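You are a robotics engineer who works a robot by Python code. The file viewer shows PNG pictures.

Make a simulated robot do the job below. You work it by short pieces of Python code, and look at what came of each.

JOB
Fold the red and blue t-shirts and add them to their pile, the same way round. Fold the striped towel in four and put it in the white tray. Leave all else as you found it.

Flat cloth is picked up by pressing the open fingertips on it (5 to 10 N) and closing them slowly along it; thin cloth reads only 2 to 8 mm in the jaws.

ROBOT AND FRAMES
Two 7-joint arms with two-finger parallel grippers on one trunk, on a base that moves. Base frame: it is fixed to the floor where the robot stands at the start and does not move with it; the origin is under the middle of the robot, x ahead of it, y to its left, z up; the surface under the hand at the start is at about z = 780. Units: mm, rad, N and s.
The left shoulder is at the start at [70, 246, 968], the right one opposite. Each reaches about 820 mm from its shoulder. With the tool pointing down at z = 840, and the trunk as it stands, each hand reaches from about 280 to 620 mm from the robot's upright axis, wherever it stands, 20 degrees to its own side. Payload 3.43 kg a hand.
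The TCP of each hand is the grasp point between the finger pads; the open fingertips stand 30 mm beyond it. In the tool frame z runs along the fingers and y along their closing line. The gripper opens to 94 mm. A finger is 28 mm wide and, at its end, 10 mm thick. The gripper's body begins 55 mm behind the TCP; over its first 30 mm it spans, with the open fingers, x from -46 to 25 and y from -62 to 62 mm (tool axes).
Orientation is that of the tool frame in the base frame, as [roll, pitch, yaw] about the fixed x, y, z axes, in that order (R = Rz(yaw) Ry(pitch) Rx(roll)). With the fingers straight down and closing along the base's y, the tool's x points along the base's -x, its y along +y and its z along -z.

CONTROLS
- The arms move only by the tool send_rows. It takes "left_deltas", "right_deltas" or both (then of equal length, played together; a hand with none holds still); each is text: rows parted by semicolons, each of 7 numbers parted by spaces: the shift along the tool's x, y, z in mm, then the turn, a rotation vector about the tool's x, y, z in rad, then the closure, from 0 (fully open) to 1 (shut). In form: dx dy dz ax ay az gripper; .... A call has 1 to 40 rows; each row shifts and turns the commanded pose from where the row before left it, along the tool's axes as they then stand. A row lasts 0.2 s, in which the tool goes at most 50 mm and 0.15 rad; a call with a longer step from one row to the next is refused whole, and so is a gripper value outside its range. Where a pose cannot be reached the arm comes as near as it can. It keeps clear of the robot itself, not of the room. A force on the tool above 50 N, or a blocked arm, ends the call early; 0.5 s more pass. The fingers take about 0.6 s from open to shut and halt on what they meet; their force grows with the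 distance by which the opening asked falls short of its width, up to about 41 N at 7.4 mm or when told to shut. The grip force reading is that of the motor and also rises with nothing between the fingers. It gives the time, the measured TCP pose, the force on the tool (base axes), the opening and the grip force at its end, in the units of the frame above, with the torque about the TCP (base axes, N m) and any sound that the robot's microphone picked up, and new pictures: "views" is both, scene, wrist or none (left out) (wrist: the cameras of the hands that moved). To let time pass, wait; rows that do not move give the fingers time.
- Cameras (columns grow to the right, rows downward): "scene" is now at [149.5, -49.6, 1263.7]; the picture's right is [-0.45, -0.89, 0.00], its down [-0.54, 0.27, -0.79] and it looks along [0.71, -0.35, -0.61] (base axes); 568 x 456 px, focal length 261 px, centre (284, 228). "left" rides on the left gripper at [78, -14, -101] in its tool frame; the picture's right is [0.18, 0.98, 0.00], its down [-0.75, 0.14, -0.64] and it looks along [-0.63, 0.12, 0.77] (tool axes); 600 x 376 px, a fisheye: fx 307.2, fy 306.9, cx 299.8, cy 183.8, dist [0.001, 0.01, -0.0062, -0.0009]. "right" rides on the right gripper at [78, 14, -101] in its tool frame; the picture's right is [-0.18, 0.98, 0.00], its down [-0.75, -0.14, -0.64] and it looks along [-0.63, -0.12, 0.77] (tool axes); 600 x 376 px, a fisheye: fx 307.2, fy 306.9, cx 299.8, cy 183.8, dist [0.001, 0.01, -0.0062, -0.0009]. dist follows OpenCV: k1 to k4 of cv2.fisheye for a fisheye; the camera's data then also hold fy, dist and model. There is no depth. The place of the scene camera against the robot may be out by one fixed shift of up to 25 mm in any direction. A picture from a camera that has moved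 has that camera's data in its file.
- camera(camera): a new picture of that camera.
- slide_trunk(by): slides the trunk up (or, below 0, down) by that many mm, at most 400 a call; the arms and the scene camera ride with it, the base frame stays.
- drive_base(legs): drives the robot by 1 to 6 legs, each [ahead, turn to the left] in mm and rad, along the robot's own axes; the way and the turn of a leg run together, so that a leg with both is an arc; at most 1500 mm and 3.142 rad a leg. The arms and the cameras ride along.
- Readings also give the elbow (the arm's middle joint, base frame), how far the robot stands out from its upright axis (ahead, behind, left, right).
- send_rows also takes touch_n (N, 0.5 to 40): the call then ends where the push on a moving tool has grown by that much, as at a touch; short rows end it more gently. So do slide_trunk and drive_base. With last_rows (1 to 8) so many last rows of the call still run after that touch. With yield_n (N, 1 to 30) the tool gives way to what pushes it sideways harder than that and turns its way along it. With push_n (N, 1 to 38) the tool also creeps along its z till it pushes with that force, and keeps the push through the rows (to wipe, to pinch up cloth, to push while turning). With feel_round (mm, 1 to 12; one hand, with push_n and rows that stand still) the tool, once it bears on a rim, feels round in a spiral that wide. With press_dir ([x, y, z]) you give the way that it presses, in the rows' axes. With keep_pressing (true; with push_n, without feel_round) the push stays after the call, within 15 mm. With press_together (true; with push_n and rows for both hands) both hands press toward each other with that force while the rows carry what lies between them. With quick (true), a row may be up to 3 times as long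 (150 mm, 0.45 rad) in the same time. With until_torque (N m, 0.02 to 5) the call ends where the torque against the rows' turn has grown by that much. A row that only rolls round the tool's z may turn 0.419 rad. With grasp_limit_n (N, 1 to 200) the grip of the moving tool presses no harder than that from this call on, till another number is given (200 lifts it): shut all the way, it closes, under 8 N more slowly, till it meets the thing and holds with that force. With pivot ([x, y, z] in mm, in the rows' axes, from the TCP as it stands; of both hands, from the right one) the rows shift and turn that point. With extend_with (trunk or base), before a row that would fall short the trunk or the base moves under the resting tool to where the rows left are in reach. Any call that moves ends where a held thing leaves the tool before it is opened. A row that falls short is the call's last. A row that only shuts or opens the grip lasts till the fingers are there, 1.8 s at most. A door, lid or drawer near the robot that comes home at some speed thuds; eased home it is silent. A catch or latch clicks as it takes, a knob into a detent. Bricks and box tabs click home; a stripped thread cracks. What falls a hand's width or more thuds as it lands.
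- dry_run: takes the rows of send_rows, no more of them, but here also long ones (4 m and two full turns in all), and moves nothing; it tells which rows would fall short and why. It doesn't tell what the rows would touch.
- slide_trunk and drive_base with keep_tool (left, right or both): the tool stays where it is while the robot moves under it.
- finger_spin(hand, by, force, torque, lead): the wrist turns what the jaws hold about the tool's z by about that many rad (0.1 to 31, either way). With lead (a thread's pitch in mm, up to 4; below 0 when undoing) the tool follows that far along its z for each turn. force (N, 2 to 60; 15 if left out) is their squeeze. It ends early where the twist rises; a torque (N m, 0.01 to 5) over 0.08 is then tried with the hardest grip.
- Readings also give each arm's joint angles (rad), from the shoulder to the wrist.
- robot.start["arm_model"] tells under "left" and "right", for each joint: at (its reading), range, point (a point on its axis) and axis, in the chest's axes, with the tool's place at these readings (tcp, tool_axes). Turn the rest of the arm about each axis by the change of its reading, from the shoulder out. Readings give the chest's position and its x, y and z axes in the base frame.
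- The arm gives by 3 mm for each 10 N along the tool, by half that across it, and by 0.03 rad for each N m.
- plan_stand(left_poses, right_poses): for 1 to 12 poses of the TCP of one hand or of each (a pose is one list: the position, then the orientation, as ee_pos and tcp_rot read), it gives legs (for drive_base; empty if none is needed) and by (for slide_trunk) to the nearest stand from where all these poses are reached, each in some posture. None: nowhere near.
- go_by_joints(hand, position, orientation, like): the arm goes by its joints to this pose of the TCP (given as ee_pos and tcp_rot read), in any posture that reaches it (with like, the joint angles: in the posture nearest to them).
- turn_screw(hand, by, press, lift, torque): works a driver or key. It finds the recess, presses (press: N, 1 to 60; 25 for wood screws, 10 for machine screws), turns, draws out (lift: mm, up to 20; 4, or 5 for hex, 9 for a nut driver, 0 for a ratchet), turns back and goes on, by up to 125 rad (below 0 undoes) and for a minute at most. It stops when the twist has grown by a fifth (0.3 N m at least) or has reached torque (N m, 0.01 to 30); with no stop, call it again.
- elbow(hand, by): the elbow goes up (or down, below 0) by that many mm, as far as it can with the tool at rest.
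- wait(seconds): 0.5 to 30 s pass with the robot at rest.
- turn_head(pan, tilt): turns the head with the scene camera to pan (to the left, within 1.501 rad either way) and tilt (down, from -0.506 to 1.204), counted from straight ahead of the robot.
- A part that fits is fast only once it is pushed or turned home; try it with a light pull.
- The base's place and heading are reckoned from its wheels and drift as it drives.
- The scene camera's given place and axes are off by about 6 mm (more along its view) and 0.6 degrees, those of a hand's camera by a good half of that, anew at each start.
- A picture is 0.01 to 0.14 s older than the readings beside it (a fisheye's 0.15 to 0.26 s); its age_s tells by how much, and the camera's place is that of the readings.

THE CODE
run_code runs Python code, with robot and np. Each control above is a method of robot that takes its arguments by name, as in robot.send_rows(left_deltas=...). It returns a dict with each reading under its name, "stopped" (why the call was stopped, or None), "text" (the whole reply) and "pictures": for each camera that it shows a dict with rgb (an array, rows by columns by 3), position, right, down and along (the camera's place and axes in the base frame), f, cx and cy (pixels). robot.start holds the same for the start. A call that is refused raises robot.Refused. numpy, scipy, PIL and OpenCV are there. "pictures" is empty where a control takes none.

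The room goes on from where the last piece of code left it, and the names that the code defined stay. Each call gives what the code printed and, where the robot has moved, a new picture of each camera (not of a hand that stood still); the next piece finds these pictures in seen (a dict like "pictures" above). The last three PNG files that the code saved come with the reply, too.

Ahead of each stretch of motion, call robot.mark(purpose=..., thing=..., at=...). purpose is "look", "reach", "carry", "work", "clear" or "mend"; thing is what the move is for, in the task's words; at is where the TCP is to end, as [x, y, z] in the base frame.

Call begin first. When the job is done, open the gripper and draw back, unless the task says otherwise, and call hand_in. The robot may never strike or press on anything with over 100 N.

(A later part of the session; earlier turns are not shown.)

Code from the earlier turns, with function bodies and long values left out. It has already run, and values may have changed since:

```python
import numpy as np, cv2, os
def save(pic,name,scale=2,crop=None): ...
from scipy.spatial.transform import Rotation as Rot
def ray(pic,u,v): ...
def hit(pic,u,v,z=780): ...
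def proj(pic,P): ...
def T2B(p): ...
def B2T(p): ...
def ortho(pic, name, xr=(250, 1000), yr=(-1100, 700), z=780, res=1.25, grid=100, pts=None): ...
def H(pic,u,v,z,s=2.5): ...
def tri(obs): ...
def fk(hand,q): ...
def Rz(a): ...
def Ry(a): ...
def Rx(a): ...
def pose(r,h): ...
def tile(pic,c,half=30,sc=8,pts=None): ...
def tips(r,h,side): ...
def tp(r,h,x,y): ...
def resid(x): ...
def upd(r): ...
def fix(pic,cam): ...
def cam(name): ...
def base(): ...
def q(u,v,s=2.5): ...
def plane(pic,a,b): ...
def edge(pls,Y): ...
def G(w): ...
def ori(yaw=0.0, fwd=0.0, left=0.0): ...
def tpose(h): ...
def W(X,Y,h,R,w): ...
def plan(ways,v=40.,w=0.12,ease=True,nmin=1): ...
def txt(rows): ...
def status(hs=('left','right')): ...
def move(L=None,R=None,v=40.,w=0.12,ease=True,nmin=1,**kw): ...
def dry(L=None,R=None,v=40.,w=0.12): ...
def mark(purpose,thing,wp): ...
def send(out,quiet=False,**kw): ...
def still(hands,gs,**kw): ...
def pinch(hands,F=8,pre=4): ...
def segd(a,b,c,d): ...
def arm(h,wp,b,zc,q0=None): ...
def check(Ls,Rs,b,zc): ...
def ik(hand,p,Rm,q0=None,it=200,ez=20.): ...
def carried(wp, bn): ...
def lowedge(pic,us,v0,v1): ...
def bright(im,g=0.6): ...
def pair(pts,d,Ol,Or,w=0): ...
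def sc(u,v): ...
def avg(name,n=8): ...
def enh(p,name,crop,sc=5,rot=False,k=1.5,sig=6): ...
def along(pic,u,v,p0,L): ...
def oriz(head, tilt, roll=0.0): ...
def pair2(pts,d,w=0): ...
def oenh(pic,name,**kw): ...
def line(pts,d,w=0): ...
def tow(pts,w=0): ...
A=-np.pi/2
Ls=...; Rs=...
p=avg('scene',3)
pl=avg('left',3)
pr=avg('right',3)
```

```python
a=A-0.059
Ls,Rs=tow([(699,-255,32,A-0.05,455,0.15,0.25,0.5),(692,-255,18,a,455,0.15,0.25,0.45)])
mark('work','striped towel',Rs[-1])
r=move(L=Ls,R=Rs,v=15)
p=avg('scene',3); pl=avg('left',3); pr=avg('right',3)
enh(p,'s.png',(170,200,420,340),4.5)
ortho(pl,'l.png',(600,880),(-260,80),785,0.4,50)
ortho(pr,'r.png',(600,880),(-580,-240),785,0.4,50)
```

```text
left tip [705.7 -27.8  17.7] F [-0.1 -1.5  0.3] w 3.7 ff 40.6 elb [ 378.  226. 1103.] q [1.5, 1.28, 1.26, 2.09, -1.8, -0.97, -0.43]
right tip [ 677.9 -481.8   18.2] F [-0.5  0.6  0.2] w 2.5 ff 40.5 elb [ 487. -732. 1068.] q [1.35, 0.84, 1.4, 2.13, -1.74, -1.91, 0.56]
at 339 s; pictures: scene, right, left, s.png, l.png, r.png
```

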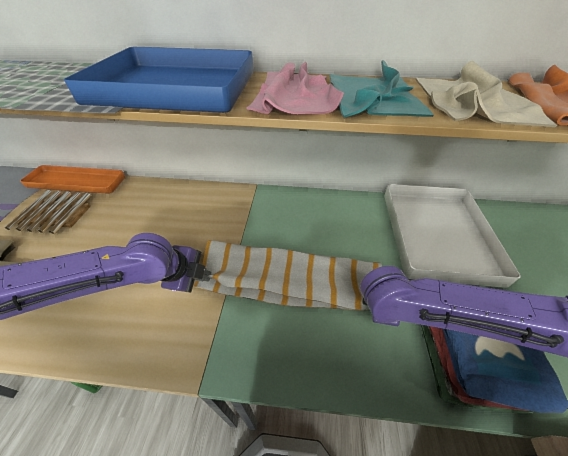

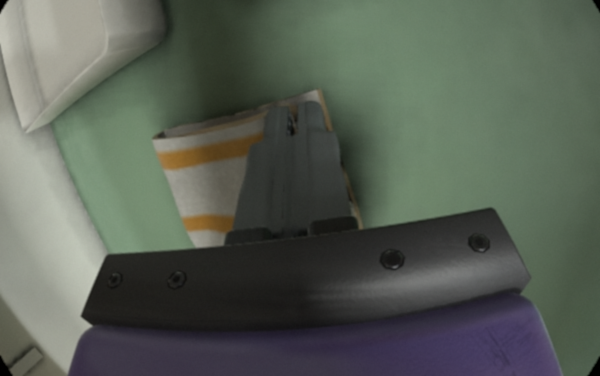

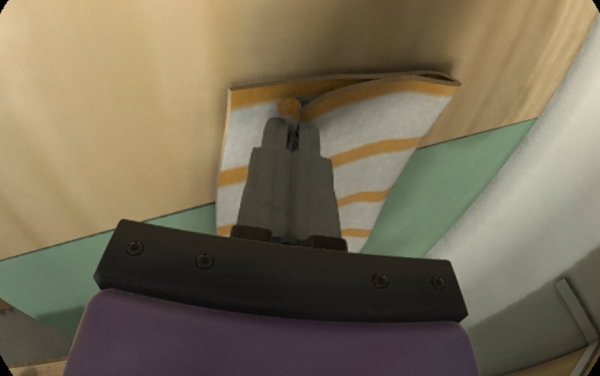

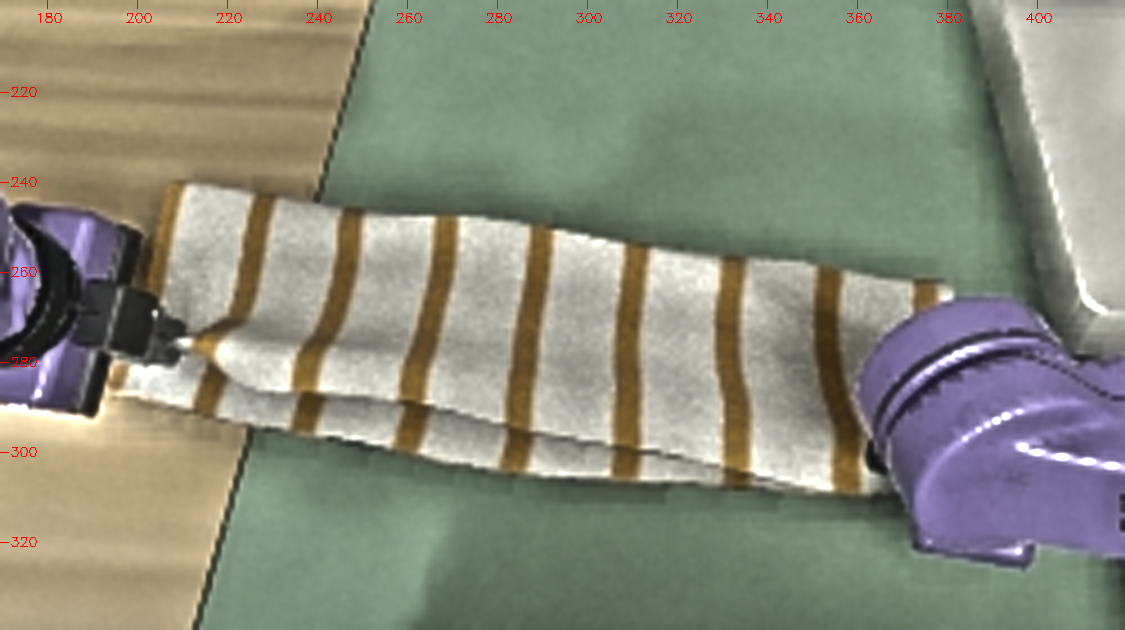

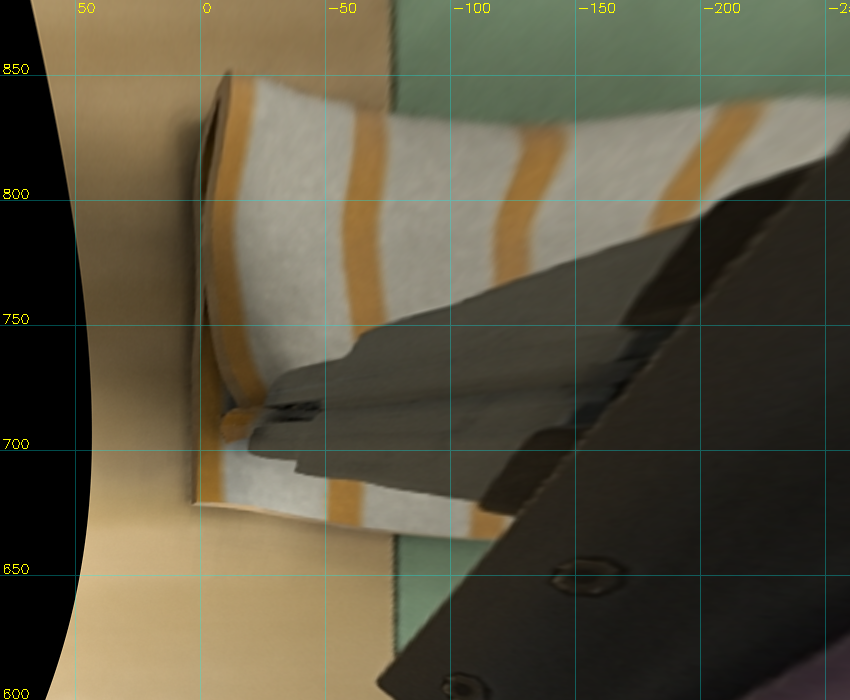

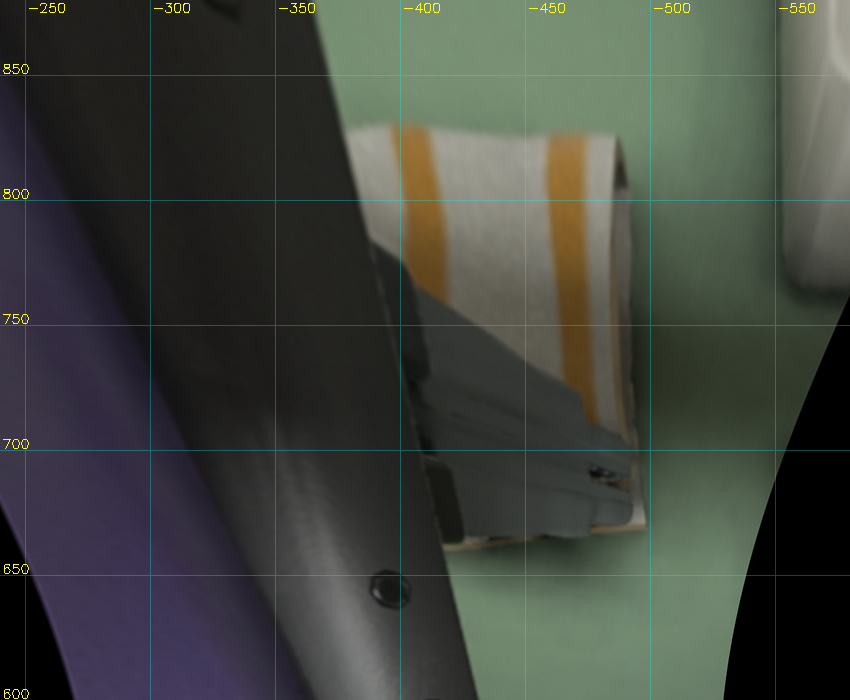

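```python
RL=Ls[-1][1]; RR=Rs[-1][1]
L1=[W(693,-27,17,RL,0)]; R1=[W(675,-482,17,RR,0)]
mark('work','striped towel',L1[-1])
move(L=L1,R=R1,v=10,quiet=True)
L2=[W(691,-27,19,RL,13),W(687,-27,21,RL,26)]; R2=[W(674,-482,19,RR,13),W(672,-482,21,RR,26)]
L3=[W(672,-22,45,RL,28),W(655,-10,90,RL,30)]; R3=[W(657,-477,45,RR,28),W(640,-465,90,RR,30)]
mark('clear','striped towel',L3[-1])
move(L=L2,R=R2,v=3,nmin=3,ease=False,quiet=True)
move(L=L3,R=R3,v=25)
p=avg('scene',3); pl=avg('left',3); pr=avg('right',3)
enh(p,'s.png',(170,200,420,340),4.5)
ortho(pl,'l.png',(600,880),(-260,80),787,0.4,50)
ortho(pr,'r.png',(600,880),(-580,-240),787,0.4,50)
```

```text
left tip [654.9  -9.7  89.6] F [ 0.4 -0.6  0. ] w 28.8 ff 0.0 elb [ 307.  244. 1114.] q [1.64, 1.54, 1.32, 2.33, -1.58, -1.18, -0.47]
right tip [ 639.9 -464.4   89.7] F [ 0.2 -0.4 -0.3] w 28.5 ff 0.0 elb [ 492. -733. 1101.] q [1.5, 0.85, 1.44, 2.31, -1.43, -2.13, 0.75]
at 343 s; pictures: scene, right, left, s.png, l.png, r.png
```

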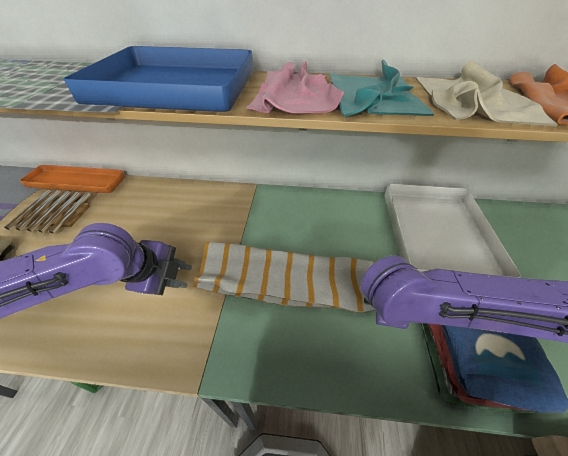

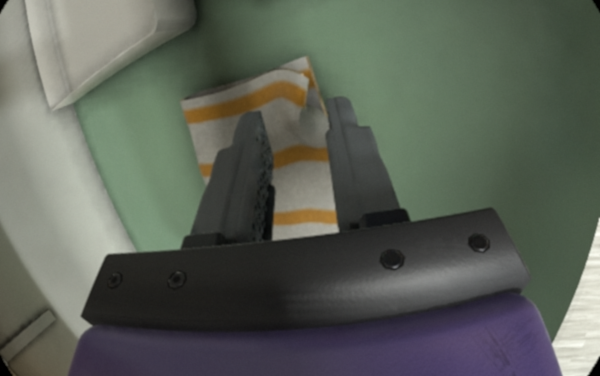

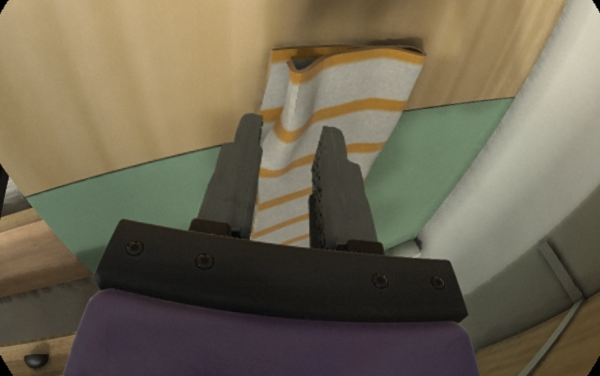

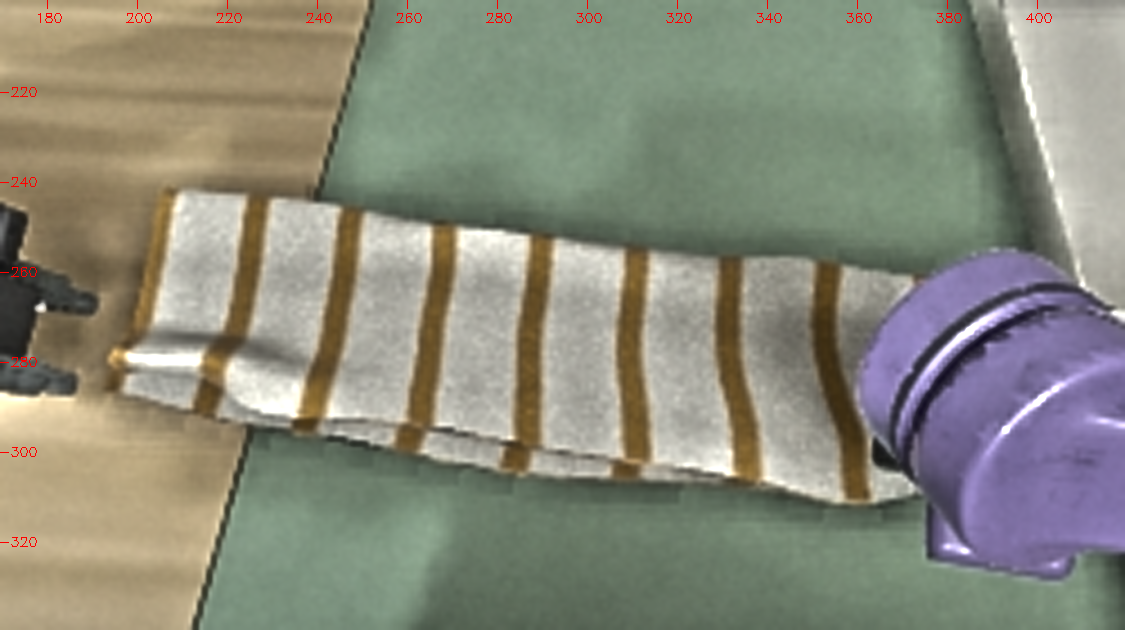

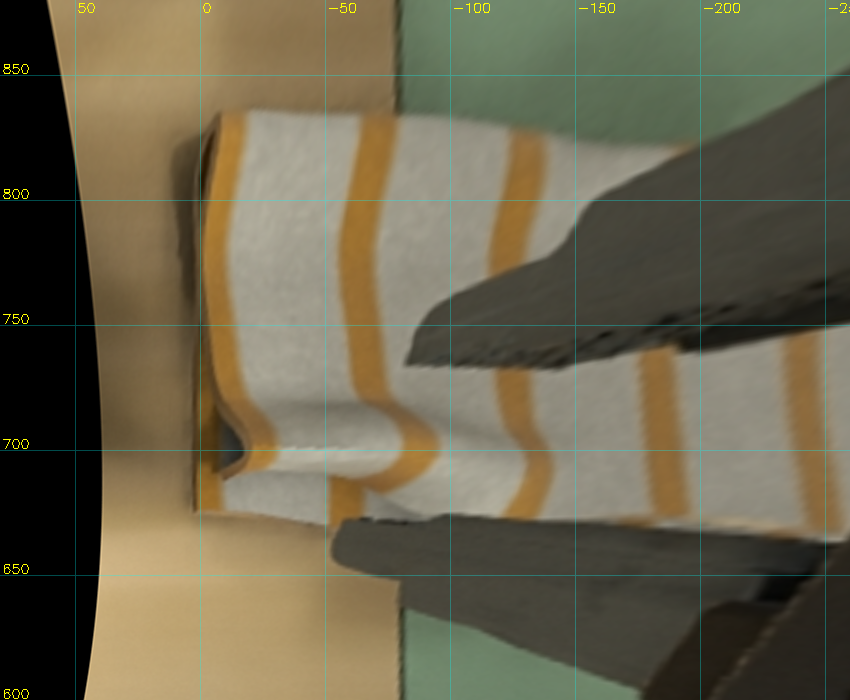

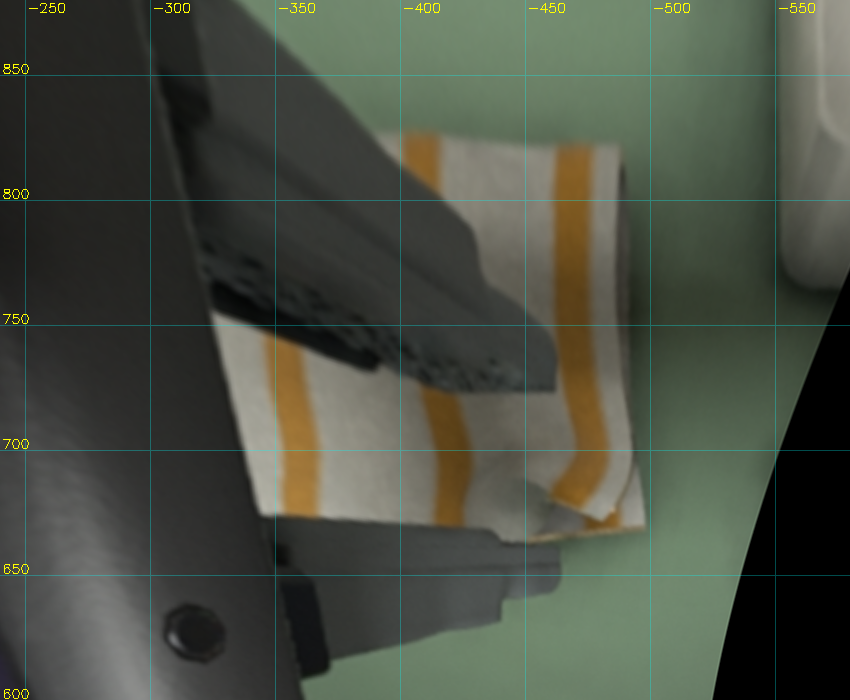

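```python
def RT(t,yaw=np.pi/2): return Ry(-t)@ori(yaw)
Lrest=W(560,120,180,ori(-0.9,0.25),94)
route=[W(738,-247,70,ori(0),56),W(738,-247,12,ori(0),56),W(738,-247,130,ori(0),0),W(738,-260,245,ori(0.1),0),W(750,-380,300,RT(0.3,0.9),0),W(780,-540,320,RT(0.7,1.5),0),W(800,-680,315,RT(1.0),0),W(860,-685,275,RT(1.3),0),W(950,-685,255,RT(1.45),0),W(1045,-685,250,RT(1.45),0),W(990,-685,195,RT(1.2),0),W(920,-685,120,RT(0.85),0),W(860,-685,60,RT(0.5),0),W(815,-685,20,RT(0.2),0)]
check([Lrest]*len(route),route,base(),1118)
for n in (4,7,10,14):
    try: print(dry(None,route[:n],100))
    except Exception as e: print(n,e)
```

```text
err 0 0 gap 304 (3, 4) vise 109 j4 2.37 1.2 j7 0.07 1.58 elb [ 192.  235. 1138.] [ 564. -526. 1138.]
err 0 0 gap 318 (3, 2) vise 109 j4 2.37 1.14 j7 0.07 1.45 elb [ 192.  235. 1138.] [ 563. -505. 1138.]
err 0 0 gap 298 (3, 4) vise 109 j4 2.37 1.21 j7 0.07 1.71 elb [ 192.  235. 1138.] [ 564. -534. 1138.]
err 0 0 gap 319 (2, 3) vise 109 j4 2.37 1.16 j7 0.07 1.94 elb [ 192.  235. 1138.] [ 564. -526. 1138.]
err 0 0 gap 373 (0, 0) vise 86 j4 2.37 1.63 j7 0.07 1.12 elb [ 192.  235. 1138.] [ 544. -644. 1138.]
err 0 0 gap 373 (0, 0) vise 58 j4 2.37 1.98 j7 0.07 -0.05 elb [ 192.  235. 1138.] [ 439. -776. 1138.]
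err 0 0 gap 373 (0, 0) vise 55 j4 2.37 2.03 j7 0.07 -0.6 elb [ 192.  235. 1138.] [ 322. -824. 1136.]
err 0 0 gap 373 (0, 0) vise 56 j4 2.37 1.95 j7 0.07 -0.17 elb [ 192.  235. 1138.] [ 341. -820. 1138.]
err 0 1 gap 373 (0, 0) vise -5 j4 2.37 1.57 j7 0.07 -0.26 elb [ 192.  235. 1138.] [ 412. -787. 1057.]
err 0 1 gap 373 (0, 0) vise 29 j4 2.37 1.01 j7 0.07 -0.32 elb [ 192.  235. 1138.] [ 494. -724. 1076.]
err 0 0 gap 373 (0, 0) vise 59 j4 2.37 1.29 j7 0.07 -0.21 elb [ 192.  235. 1138.] [ 467. -755. 1138.]
err 0 0 gap 373 (0, 0) vise 58 j4 2.37 1.45 j7 0.07 -0.67 elb [ 192.  235. 1138.] [ 444. -773. 1138.]
err 0 0 gap 373 (0, 0) vise 58 j4 2.37 1.44 j7 0.07 -0.83 elb [ 192.  235. 1138.] [ 447. -771. 1138.]
err 0 0 gap 373 (0, 0) vise 59 j4 2.37 1.33 j7 0.07 -0.9 elb [ 192.  235. 1138.] [ 466. -755. 1138.]
35 every row is in reach
None
83 every row is in reach
None
93 every row is in reach
None
122 every row is in reach
None
at 343 s; pictures: scene
```

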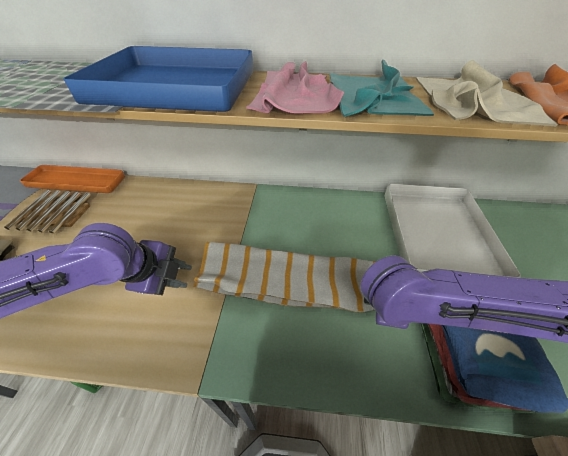

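```python
def dryw(h,wps):
    p0,R0=tpose(h); T0=p0-30*R0[:,2]; rows=[]
    for p1,R1,g in wps:
        T1=p1-30*R1[:,2]; rows.append(np.r_[R0.T@(T1-T0),Rot.from_matrix(R0.T@R1).as_rotvec(),g]); T0,R0=T1,R1
    print(robot.dry_run(**{h+'_deltas':txt(rows)})['text'])
def mk(s,Yc=-685):
    y=s*np.pi/2
    return [W(738,-247,70,ori(0),56),W(738,-247,12,ori(0),56),W(738,-247,130,ori(0),0),W(738,-260,245,ori(0.1*s),0),W(750,-380,300,RT(0.3,0.9*s),0),W(780,-540,320,RT(0.7,1.5*s),0),W(800,Yc,315,RT(1.0,y),0),W(860,Yc,275,RT(1.3,y),0),W(950,Yc,255,RT(1.45,y),0),W(1045,Yc,250,RT(1.45,y),0),W(990,Yc,195,RT(1.2,y),0),W(920,Yc,120,RT(0.85,y),0),W(860,Yc,60,RT(0.5,y),0),W(815,Yc,20,RT(0.2,y),0)]
for s in (1,-1):
    rt=mk(s); dryw('right',rt); q=None
    for wp in rt:
        q,e,P,c=arm('right',wp,base(),1118,q); print(round(e),np.round(q,2),P[3].round(0),P[5].round(0))
```

```text
every row is in reach
0 [ 1.7  0.1  1.3  1.2 -0.9 -1.6  1.6] [ 564. -526. 1138.] [ 738. -247. 1071.]
0 [ 1.7 -0.   1.1  1.1 -0.8 -1.4  1.4] [ 563. -505. 1138.] [ 738. -247. 1013.]
0 [ 1.6  0.1  1.5  1.2 -0.9 -1.9  1.7] [ 564. -534. 1138.] [ 738. -247. 1131.]
0 [ 1.6  0.1  1.9  1.2 -0.7 -2.5  1.9] [ 564. -526. 1138.] [ 738. -260. 1246.]
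0 [ 1.6  0.5  2.   1.6 -0.9 -2.5  1.1] [ 544. -644. 1138.] [ 685. -380. 1291.]
0 [ 1.6  1.1  2.   2.  -1.3 -1.8 -0.1] [ 439. -776. 1138.] [ 638. -540. 1269.]
0 [ 2.2  1.5  1.2  2.  -1.7 -1.1 -0.6] [ 320. -825. 1136.] [ 615. -685. 1215.]
0 [ 2.1  1.4  1.   1.9 -2.5 -0.6 -0.2] [ 341. -820. 1138.] [ 648. -685. 1115.]
1 [ 1.1  1.1  2.1  1.6 -2.8 -0.5 -0.3] [ 412. -787. 1057.] [ 732. -685. 1064.]
1 [ 1.4  0.8  1.8  1.  -2.8 -0.2 -0.3] [ 494. -724. 1076.] [ 827. -685. 1058.]
0 [ 1.7  0.9  1.1  1.3 -2.5 -0.4 -0.2] [ 467. -755. 1138.] [ 785. -685. 1056.]
0 [ 1.8  1.   1.1  1.4 -1.8 -0.6 -0.7] [ 444. -773. 1138.] [ 755. -685. 1046.]
0 [ 1.8  1.   1.1  1.4 -1.4 -0.9 -0.8] [ 447. -771. 1138.] [ 755. -685. 1034.]
0 [ 1.8  0.9  1.   1.3 -1.1 -1.2 -0.9] [ 466. -755. 1138.] [ 771. -685. 1017.]
every row is in reach
0 [ 1.7  0.1  1.3  1.2 -0.9 -1.6  1.6] [ 564. -526. 1138.] [ 738. -247. 1071.]
0 [ 1.7 -0.   1.1  1.1 -0.8 -1.4  1.4] [ 563. -505. 1138.] [ 738. -247. 1013.]
0 [ 1.6  0.1  1.5  1.2 -0.9 -1.9  1.7] [ 564. -534. 1138.] [ 738. -247. 1131.]
0 [ 1.6  0.1  1.9  1.2 -0.7 -2.5  2.1] [ 564. -526. 1138.] [ 738. -260. 1246.]
0 [ 1.6  0.5  2.   1.6 -0.9 -2.5  2.9] [ 544. -644. 1138.] [ 685. -380. 1291.]
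0 [ 1.6  1.1  2.   2.  -1.3 -1.8  3. ] [ 439. -776. 1138.] [ 638. -540. 1269.]
0 [ 2.2  1.5  1.2  2.  -1.7 -1.1  2.5] [ 320. -825. 1136.] [ 615. -685. 1215.]
0 [ 2.1  1.4  1.   1.9 -2.5 -0.6  3. ] [ 341. -820. 1137.] [ 648. -685. 1115.]
5 [ 1.2  1.1  1.9  1.6 -2.8 -0.5  3. ] [ 413. -790. 1075.] [ 732. -685. 1068.]
1 [ 1.4  0.8  1.8  1.  -2.8 -0.2  2.8] [ 494. -724. 1076.] [ 827. -685. 1058.]
0 [ 1.7  0.9  1.1  1.3 -2.5 -0.4  2.9] [ 467. -755. 1138.] [ 785. -685. 1056.]
0 [ 1.8  1.   1.1  1.4 -1.8 -0.6  2.5] [ 444. -773. 1138.] [ 755. -685. 1046.]
0 [ 1.8  1.   1.1  1.4 -1.4 -0.9  2.3] [ 447. -771. 1138.] [ 755. -685. 1034.]
0 [ 1.8  0.9  1.   1.3 -1.1 -1.2  2.2] [ 466. -755. 1138.] [ 771. -685. 1017.]
at 343 s; pictures: scene
```

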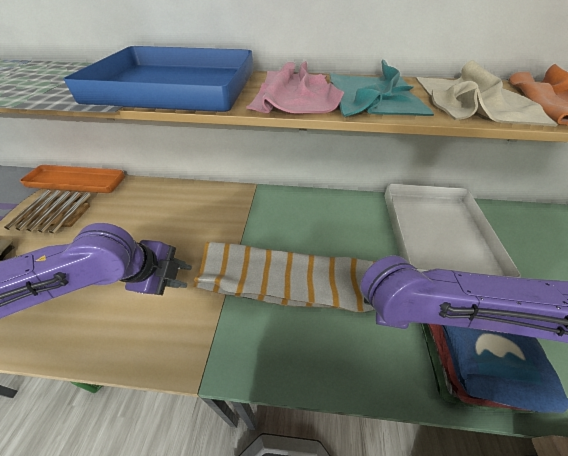

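```python
Lw=[W(610,60,140,ori(-1.25,0.3),70),Lrest]
Rw=[W(690,-360,95,ori(0.8,0.2),45),W(738,-247,60,ori(0),58)]
mark('reach','striped towel',Rw[-1])
move(L=Lw,R=Rw,v=40,w=0.14)
p=avg('scene',3); pr=avg('right',3)
ortho(p,'o.png',(600,1180),(-900,60),787,0.8,50)
ortho(pr,'r.png',(600,880),(-540,40),789,0.5,50)
enh(p,'s.png',(360,160,568,310),5)
```

```text
left tip [560.5 119.6 180.6] F [ 0.2 -0.6 -0.6] w 92.7 ff 0.1 elb [ 199.  237. 1111.] q [1.73, 1.92, 1.63, 2.38, -0.98, -1.86, 0.14]
right tip [ 738.6 -247.8   59.7] F [-0.4 -0.4 -0.4] w 57.5 ff 0.1 elb [ 566. -534. 1090.] q [1.47, 0.1, 1.53, 1.21, -1.09, -1.8, 1.68]
at 347 s; pictures: scene, right, left, o.png, r.png, s.png
```

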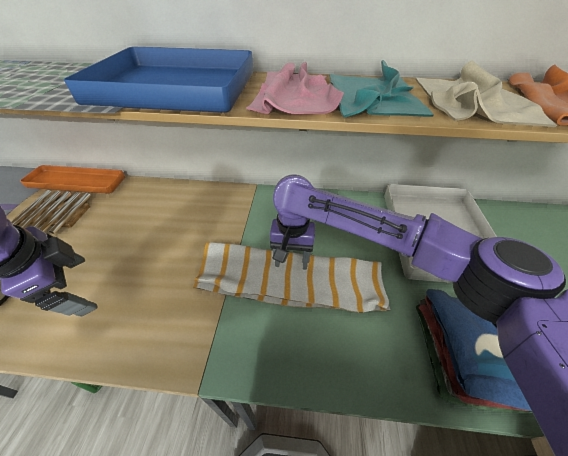

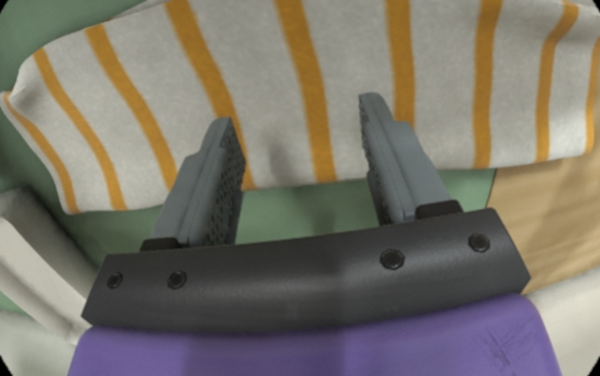

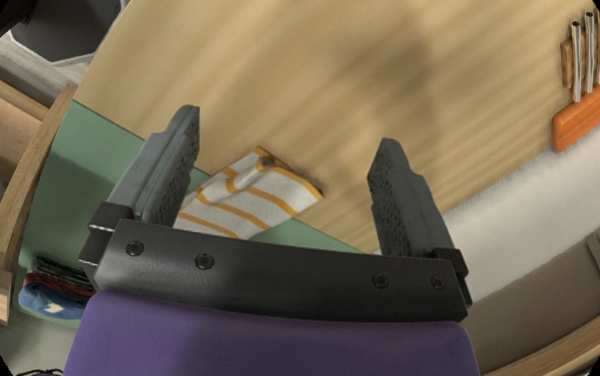

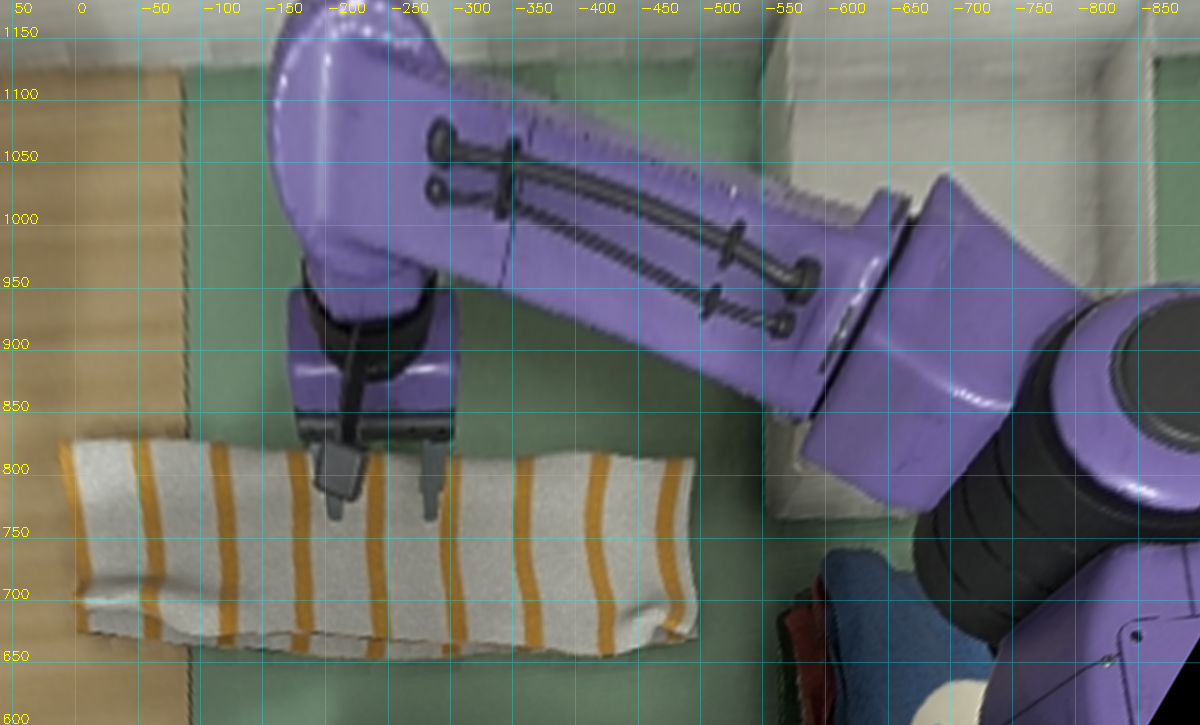

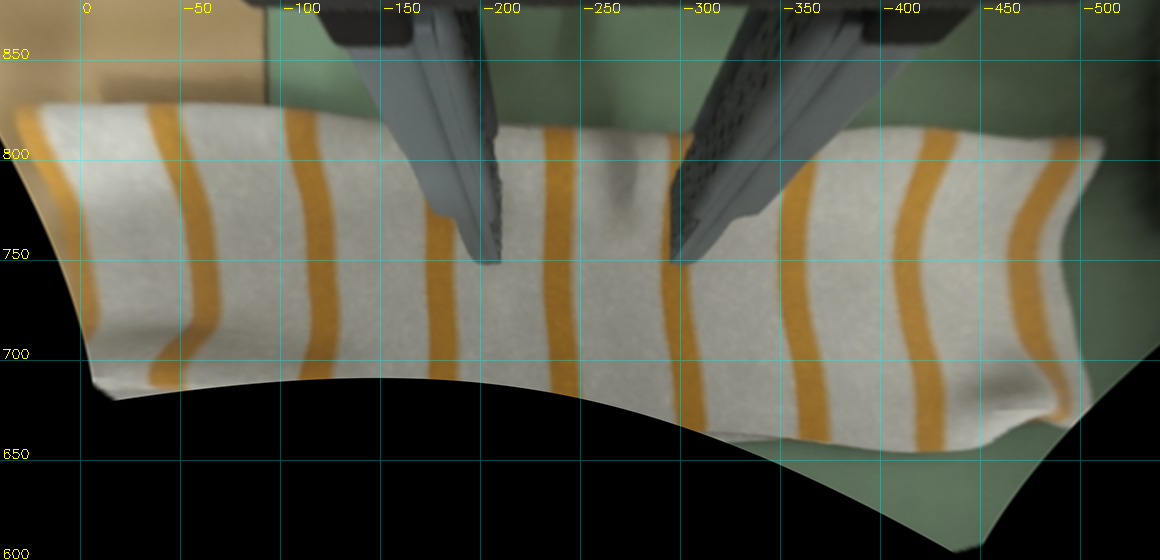

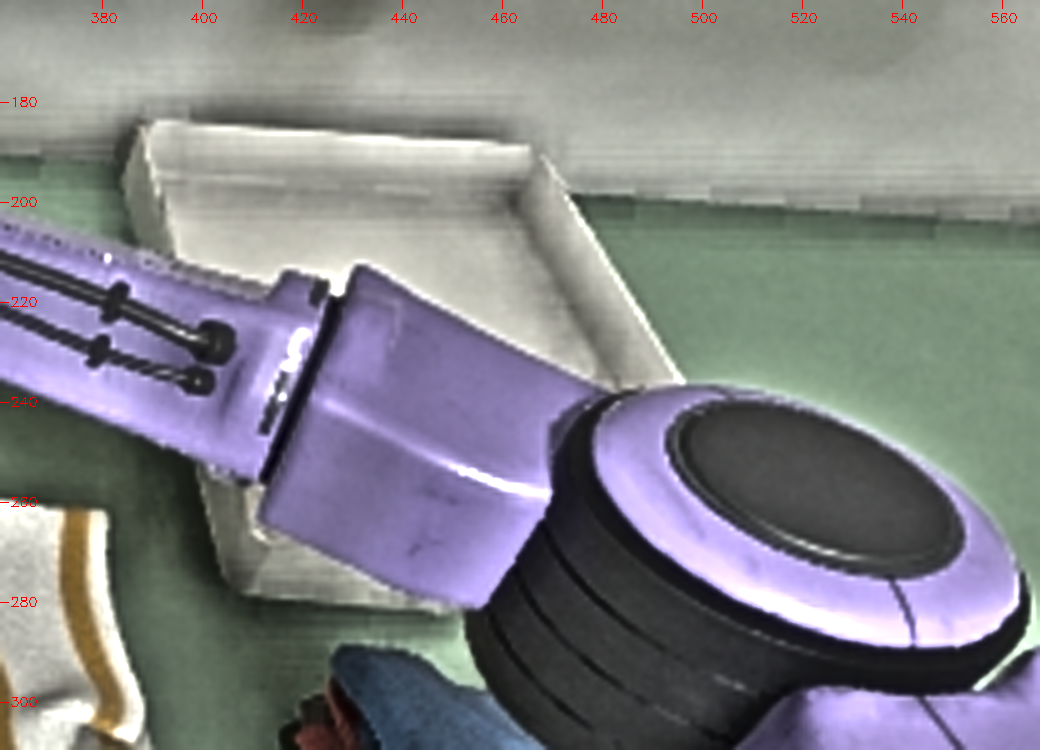

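```python
wp=W(738,-244.5,14,ori(0),58)
mark('reach','striped towel',wp)
move(R=[wp],v=25,quiet=True)
mark('work','striped towel',W(738,-244.5,3,ori(0),0))
r=pinch(['right'],F=8,pre=6)
p=avg('scene',3); pr=avg('right',3); pl=avg('left',2)
enh(p,'s.png',(170,200,420,340),4.5); save(pr,'r.png',1.7); enh(pl,'l.png',(150,100,400,260),4)
```

```text
right tip [ 737.6 -243.9    6.4] F [-0.9 -0.9  8.6] w 9.9 ff 36.6 elb [ 563. -525. 1064.] q [1.38, 0.07, 1.49, 1.14, -1.2, -1.69, 1.62]
at 353 s; pictures: scene, right, s.png, r.png, l.png
```

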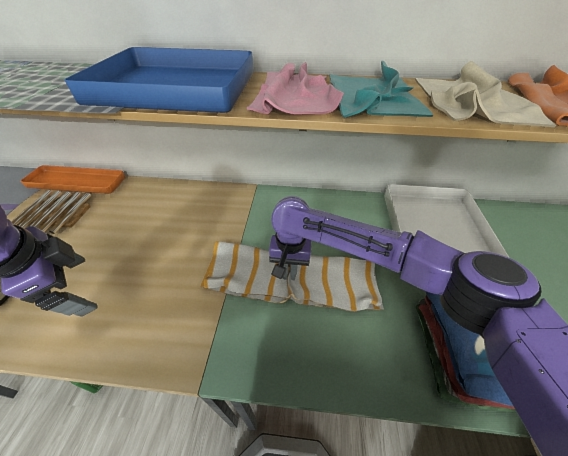

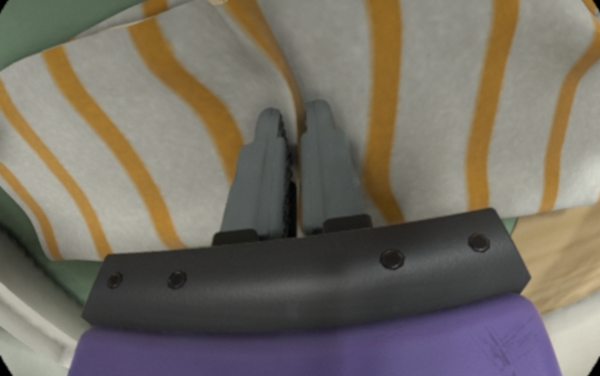

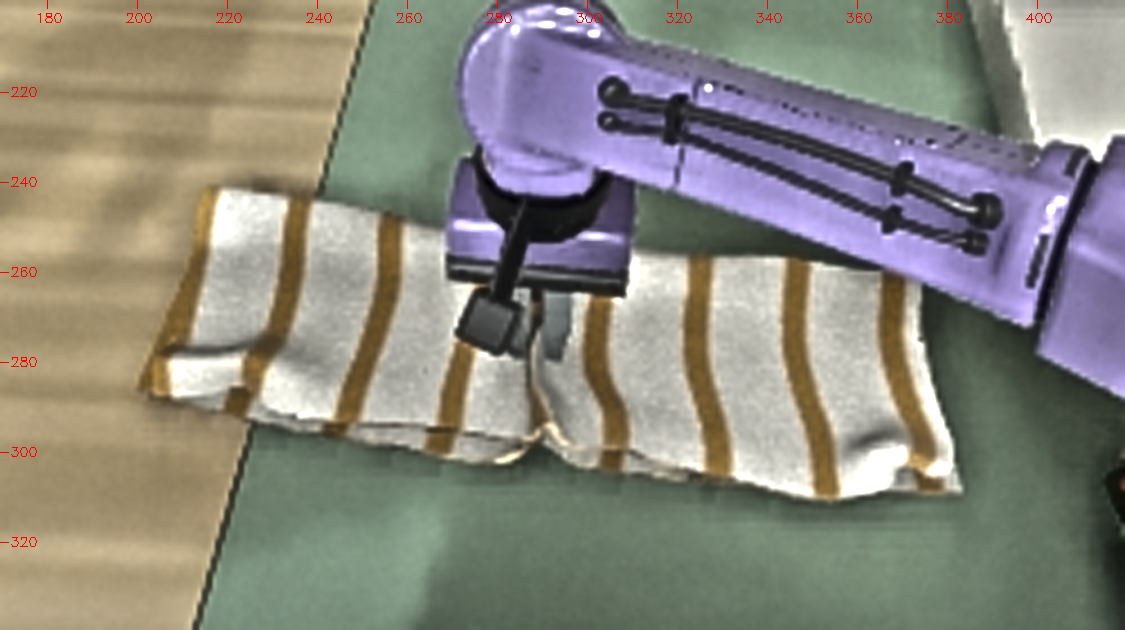

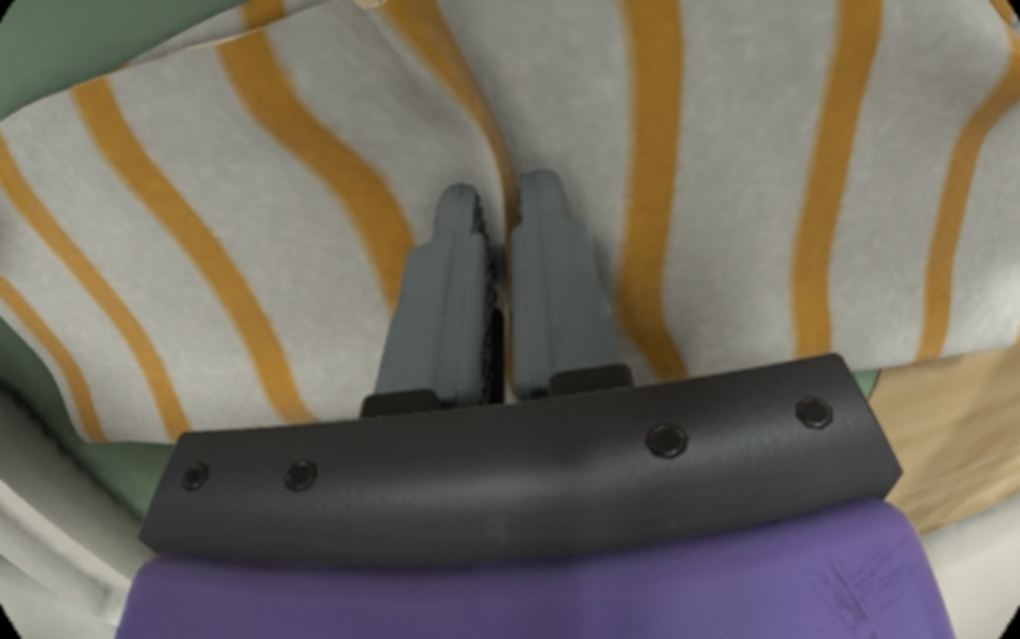

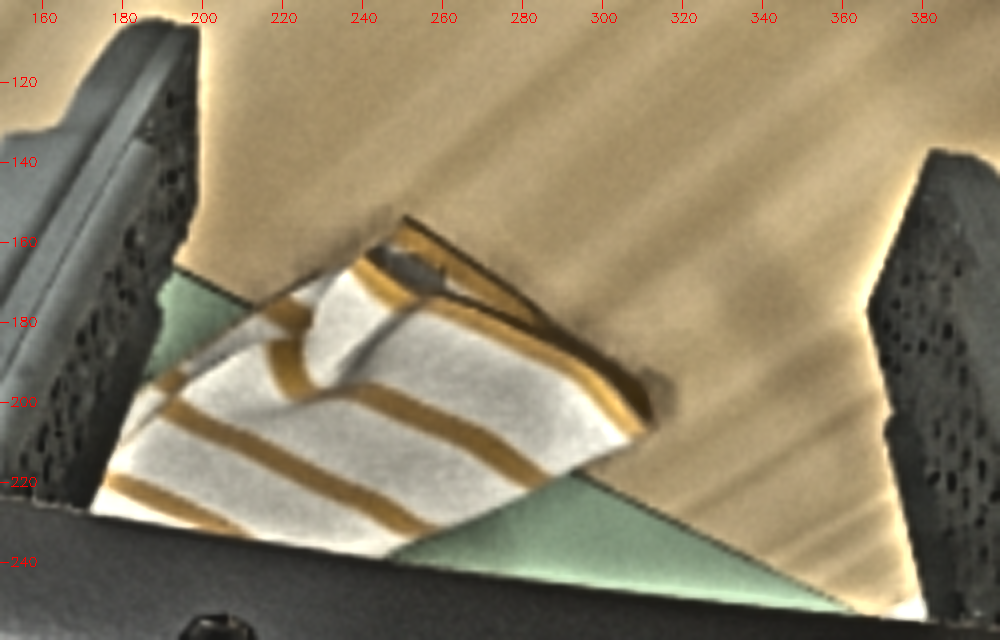

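```python
Rw=[W(738,-245,120,ori(0),0),W(738,-250,240,ori(0.05),0),W(750,-330,295,RT(0.25,0.8),0),W(770,-430,312,RT(0.55,np.pi/2),0)]
mark('carry','striped towel',Rw[-1])
move(R=Rw,v=28,w=0.11)
p=avg('scene',3); pr=avg('right',3); pl=avg('left',2)
save(p,'s.png',2); save(pr,'r.png',1.7); save(pl,'l.png',1.7)
```

```text
right tip [ 770.4 -430.8  308.4] F [ 0.2 -0.4 -0.9] w 8.3 ff 29.8 elb [ 522. -695. 1120.] q [1.51, 0.67, 2.1, 1.85, -1.18, -2.27, 0.27]
at 359 s; pictures: scene, right, s.png, r.png, l.png
```

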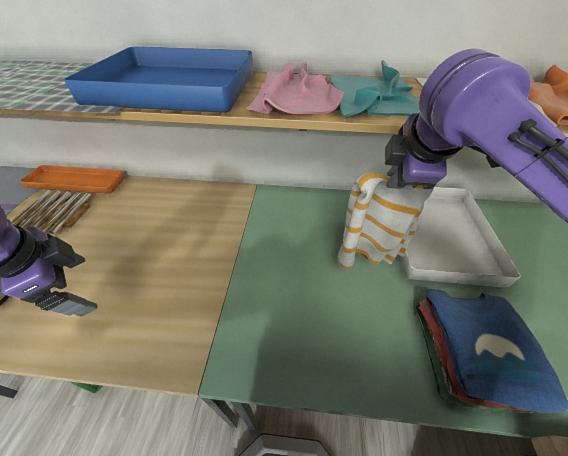

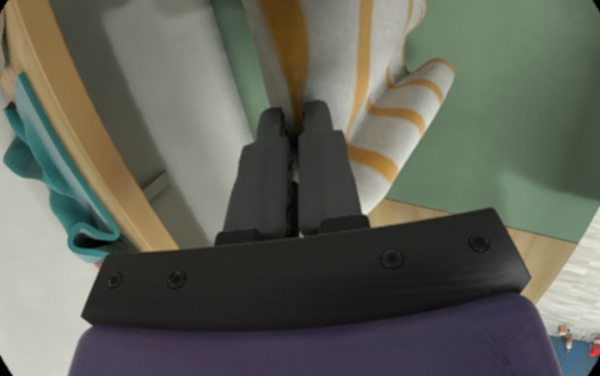

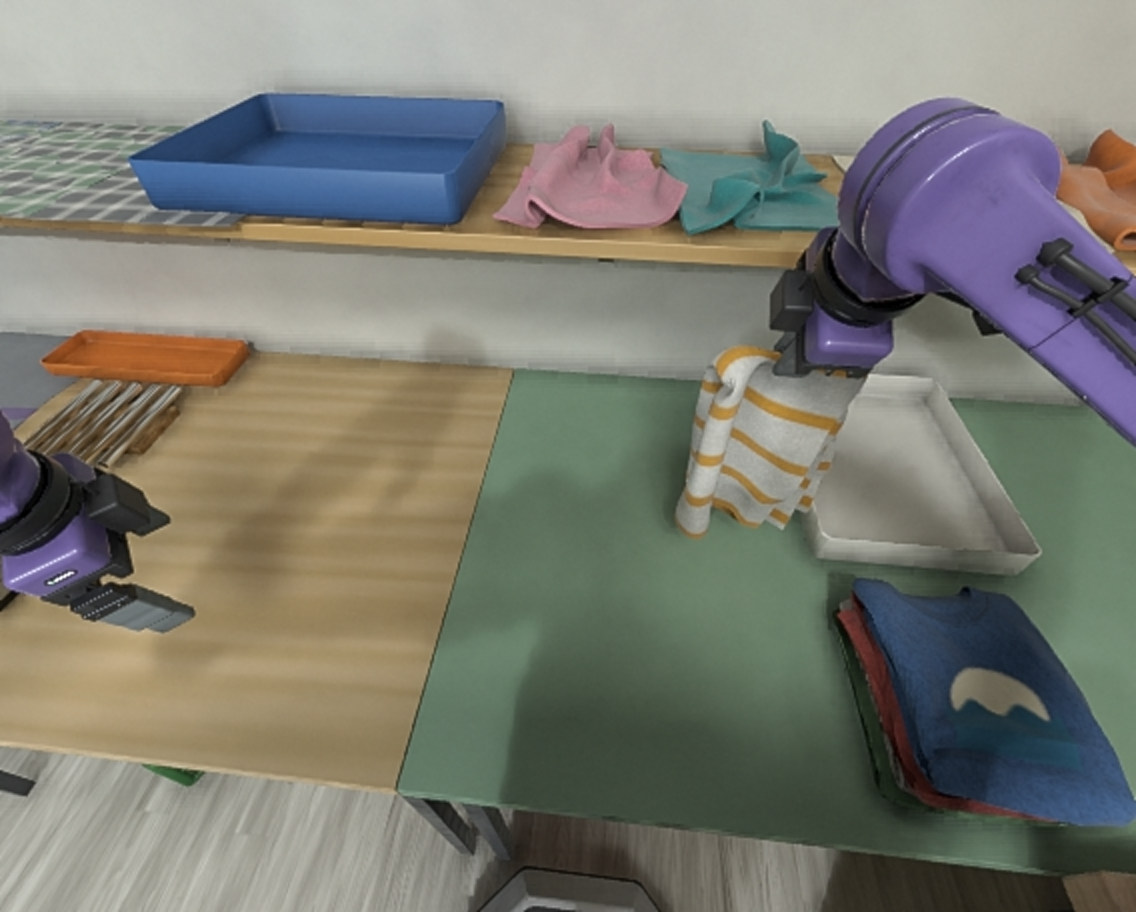

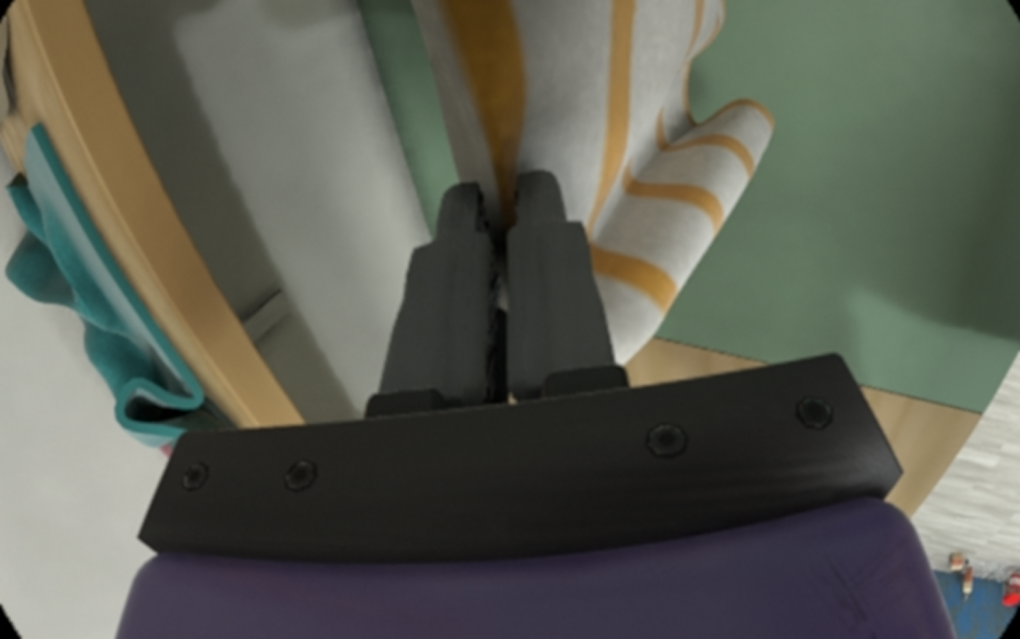

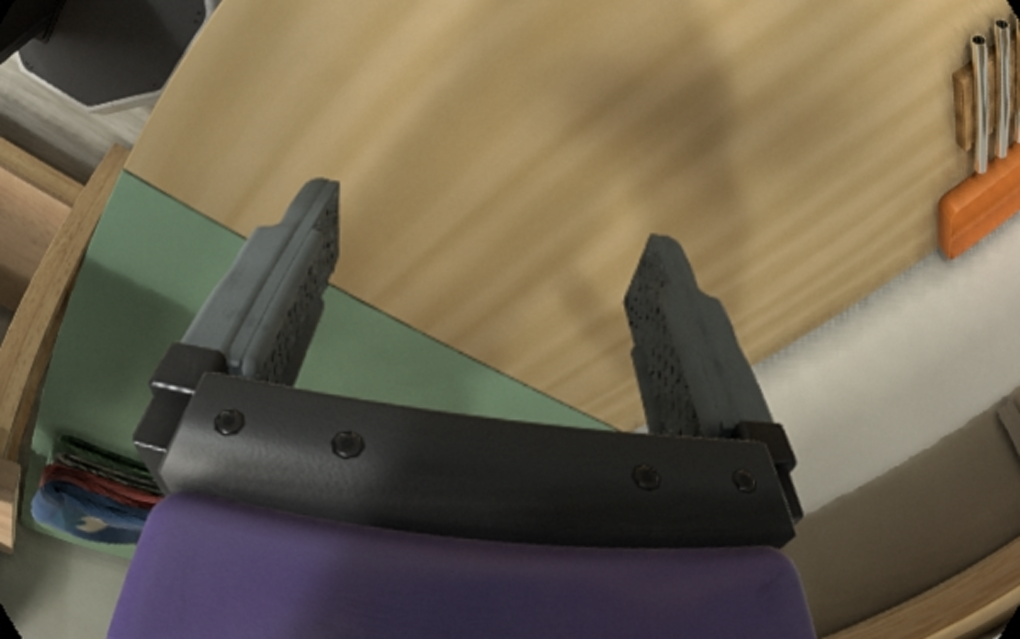

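```python
p=avg('scene',5)
enh(p,'s.png',(320,150,450,280),8)
enh(p,'t.png',(380,170,540,300),7)
enh(pr,'r.png',(220,0,500,240),4)
```

```text
at 360 s; pictures: s.png, t.png, r.png
```

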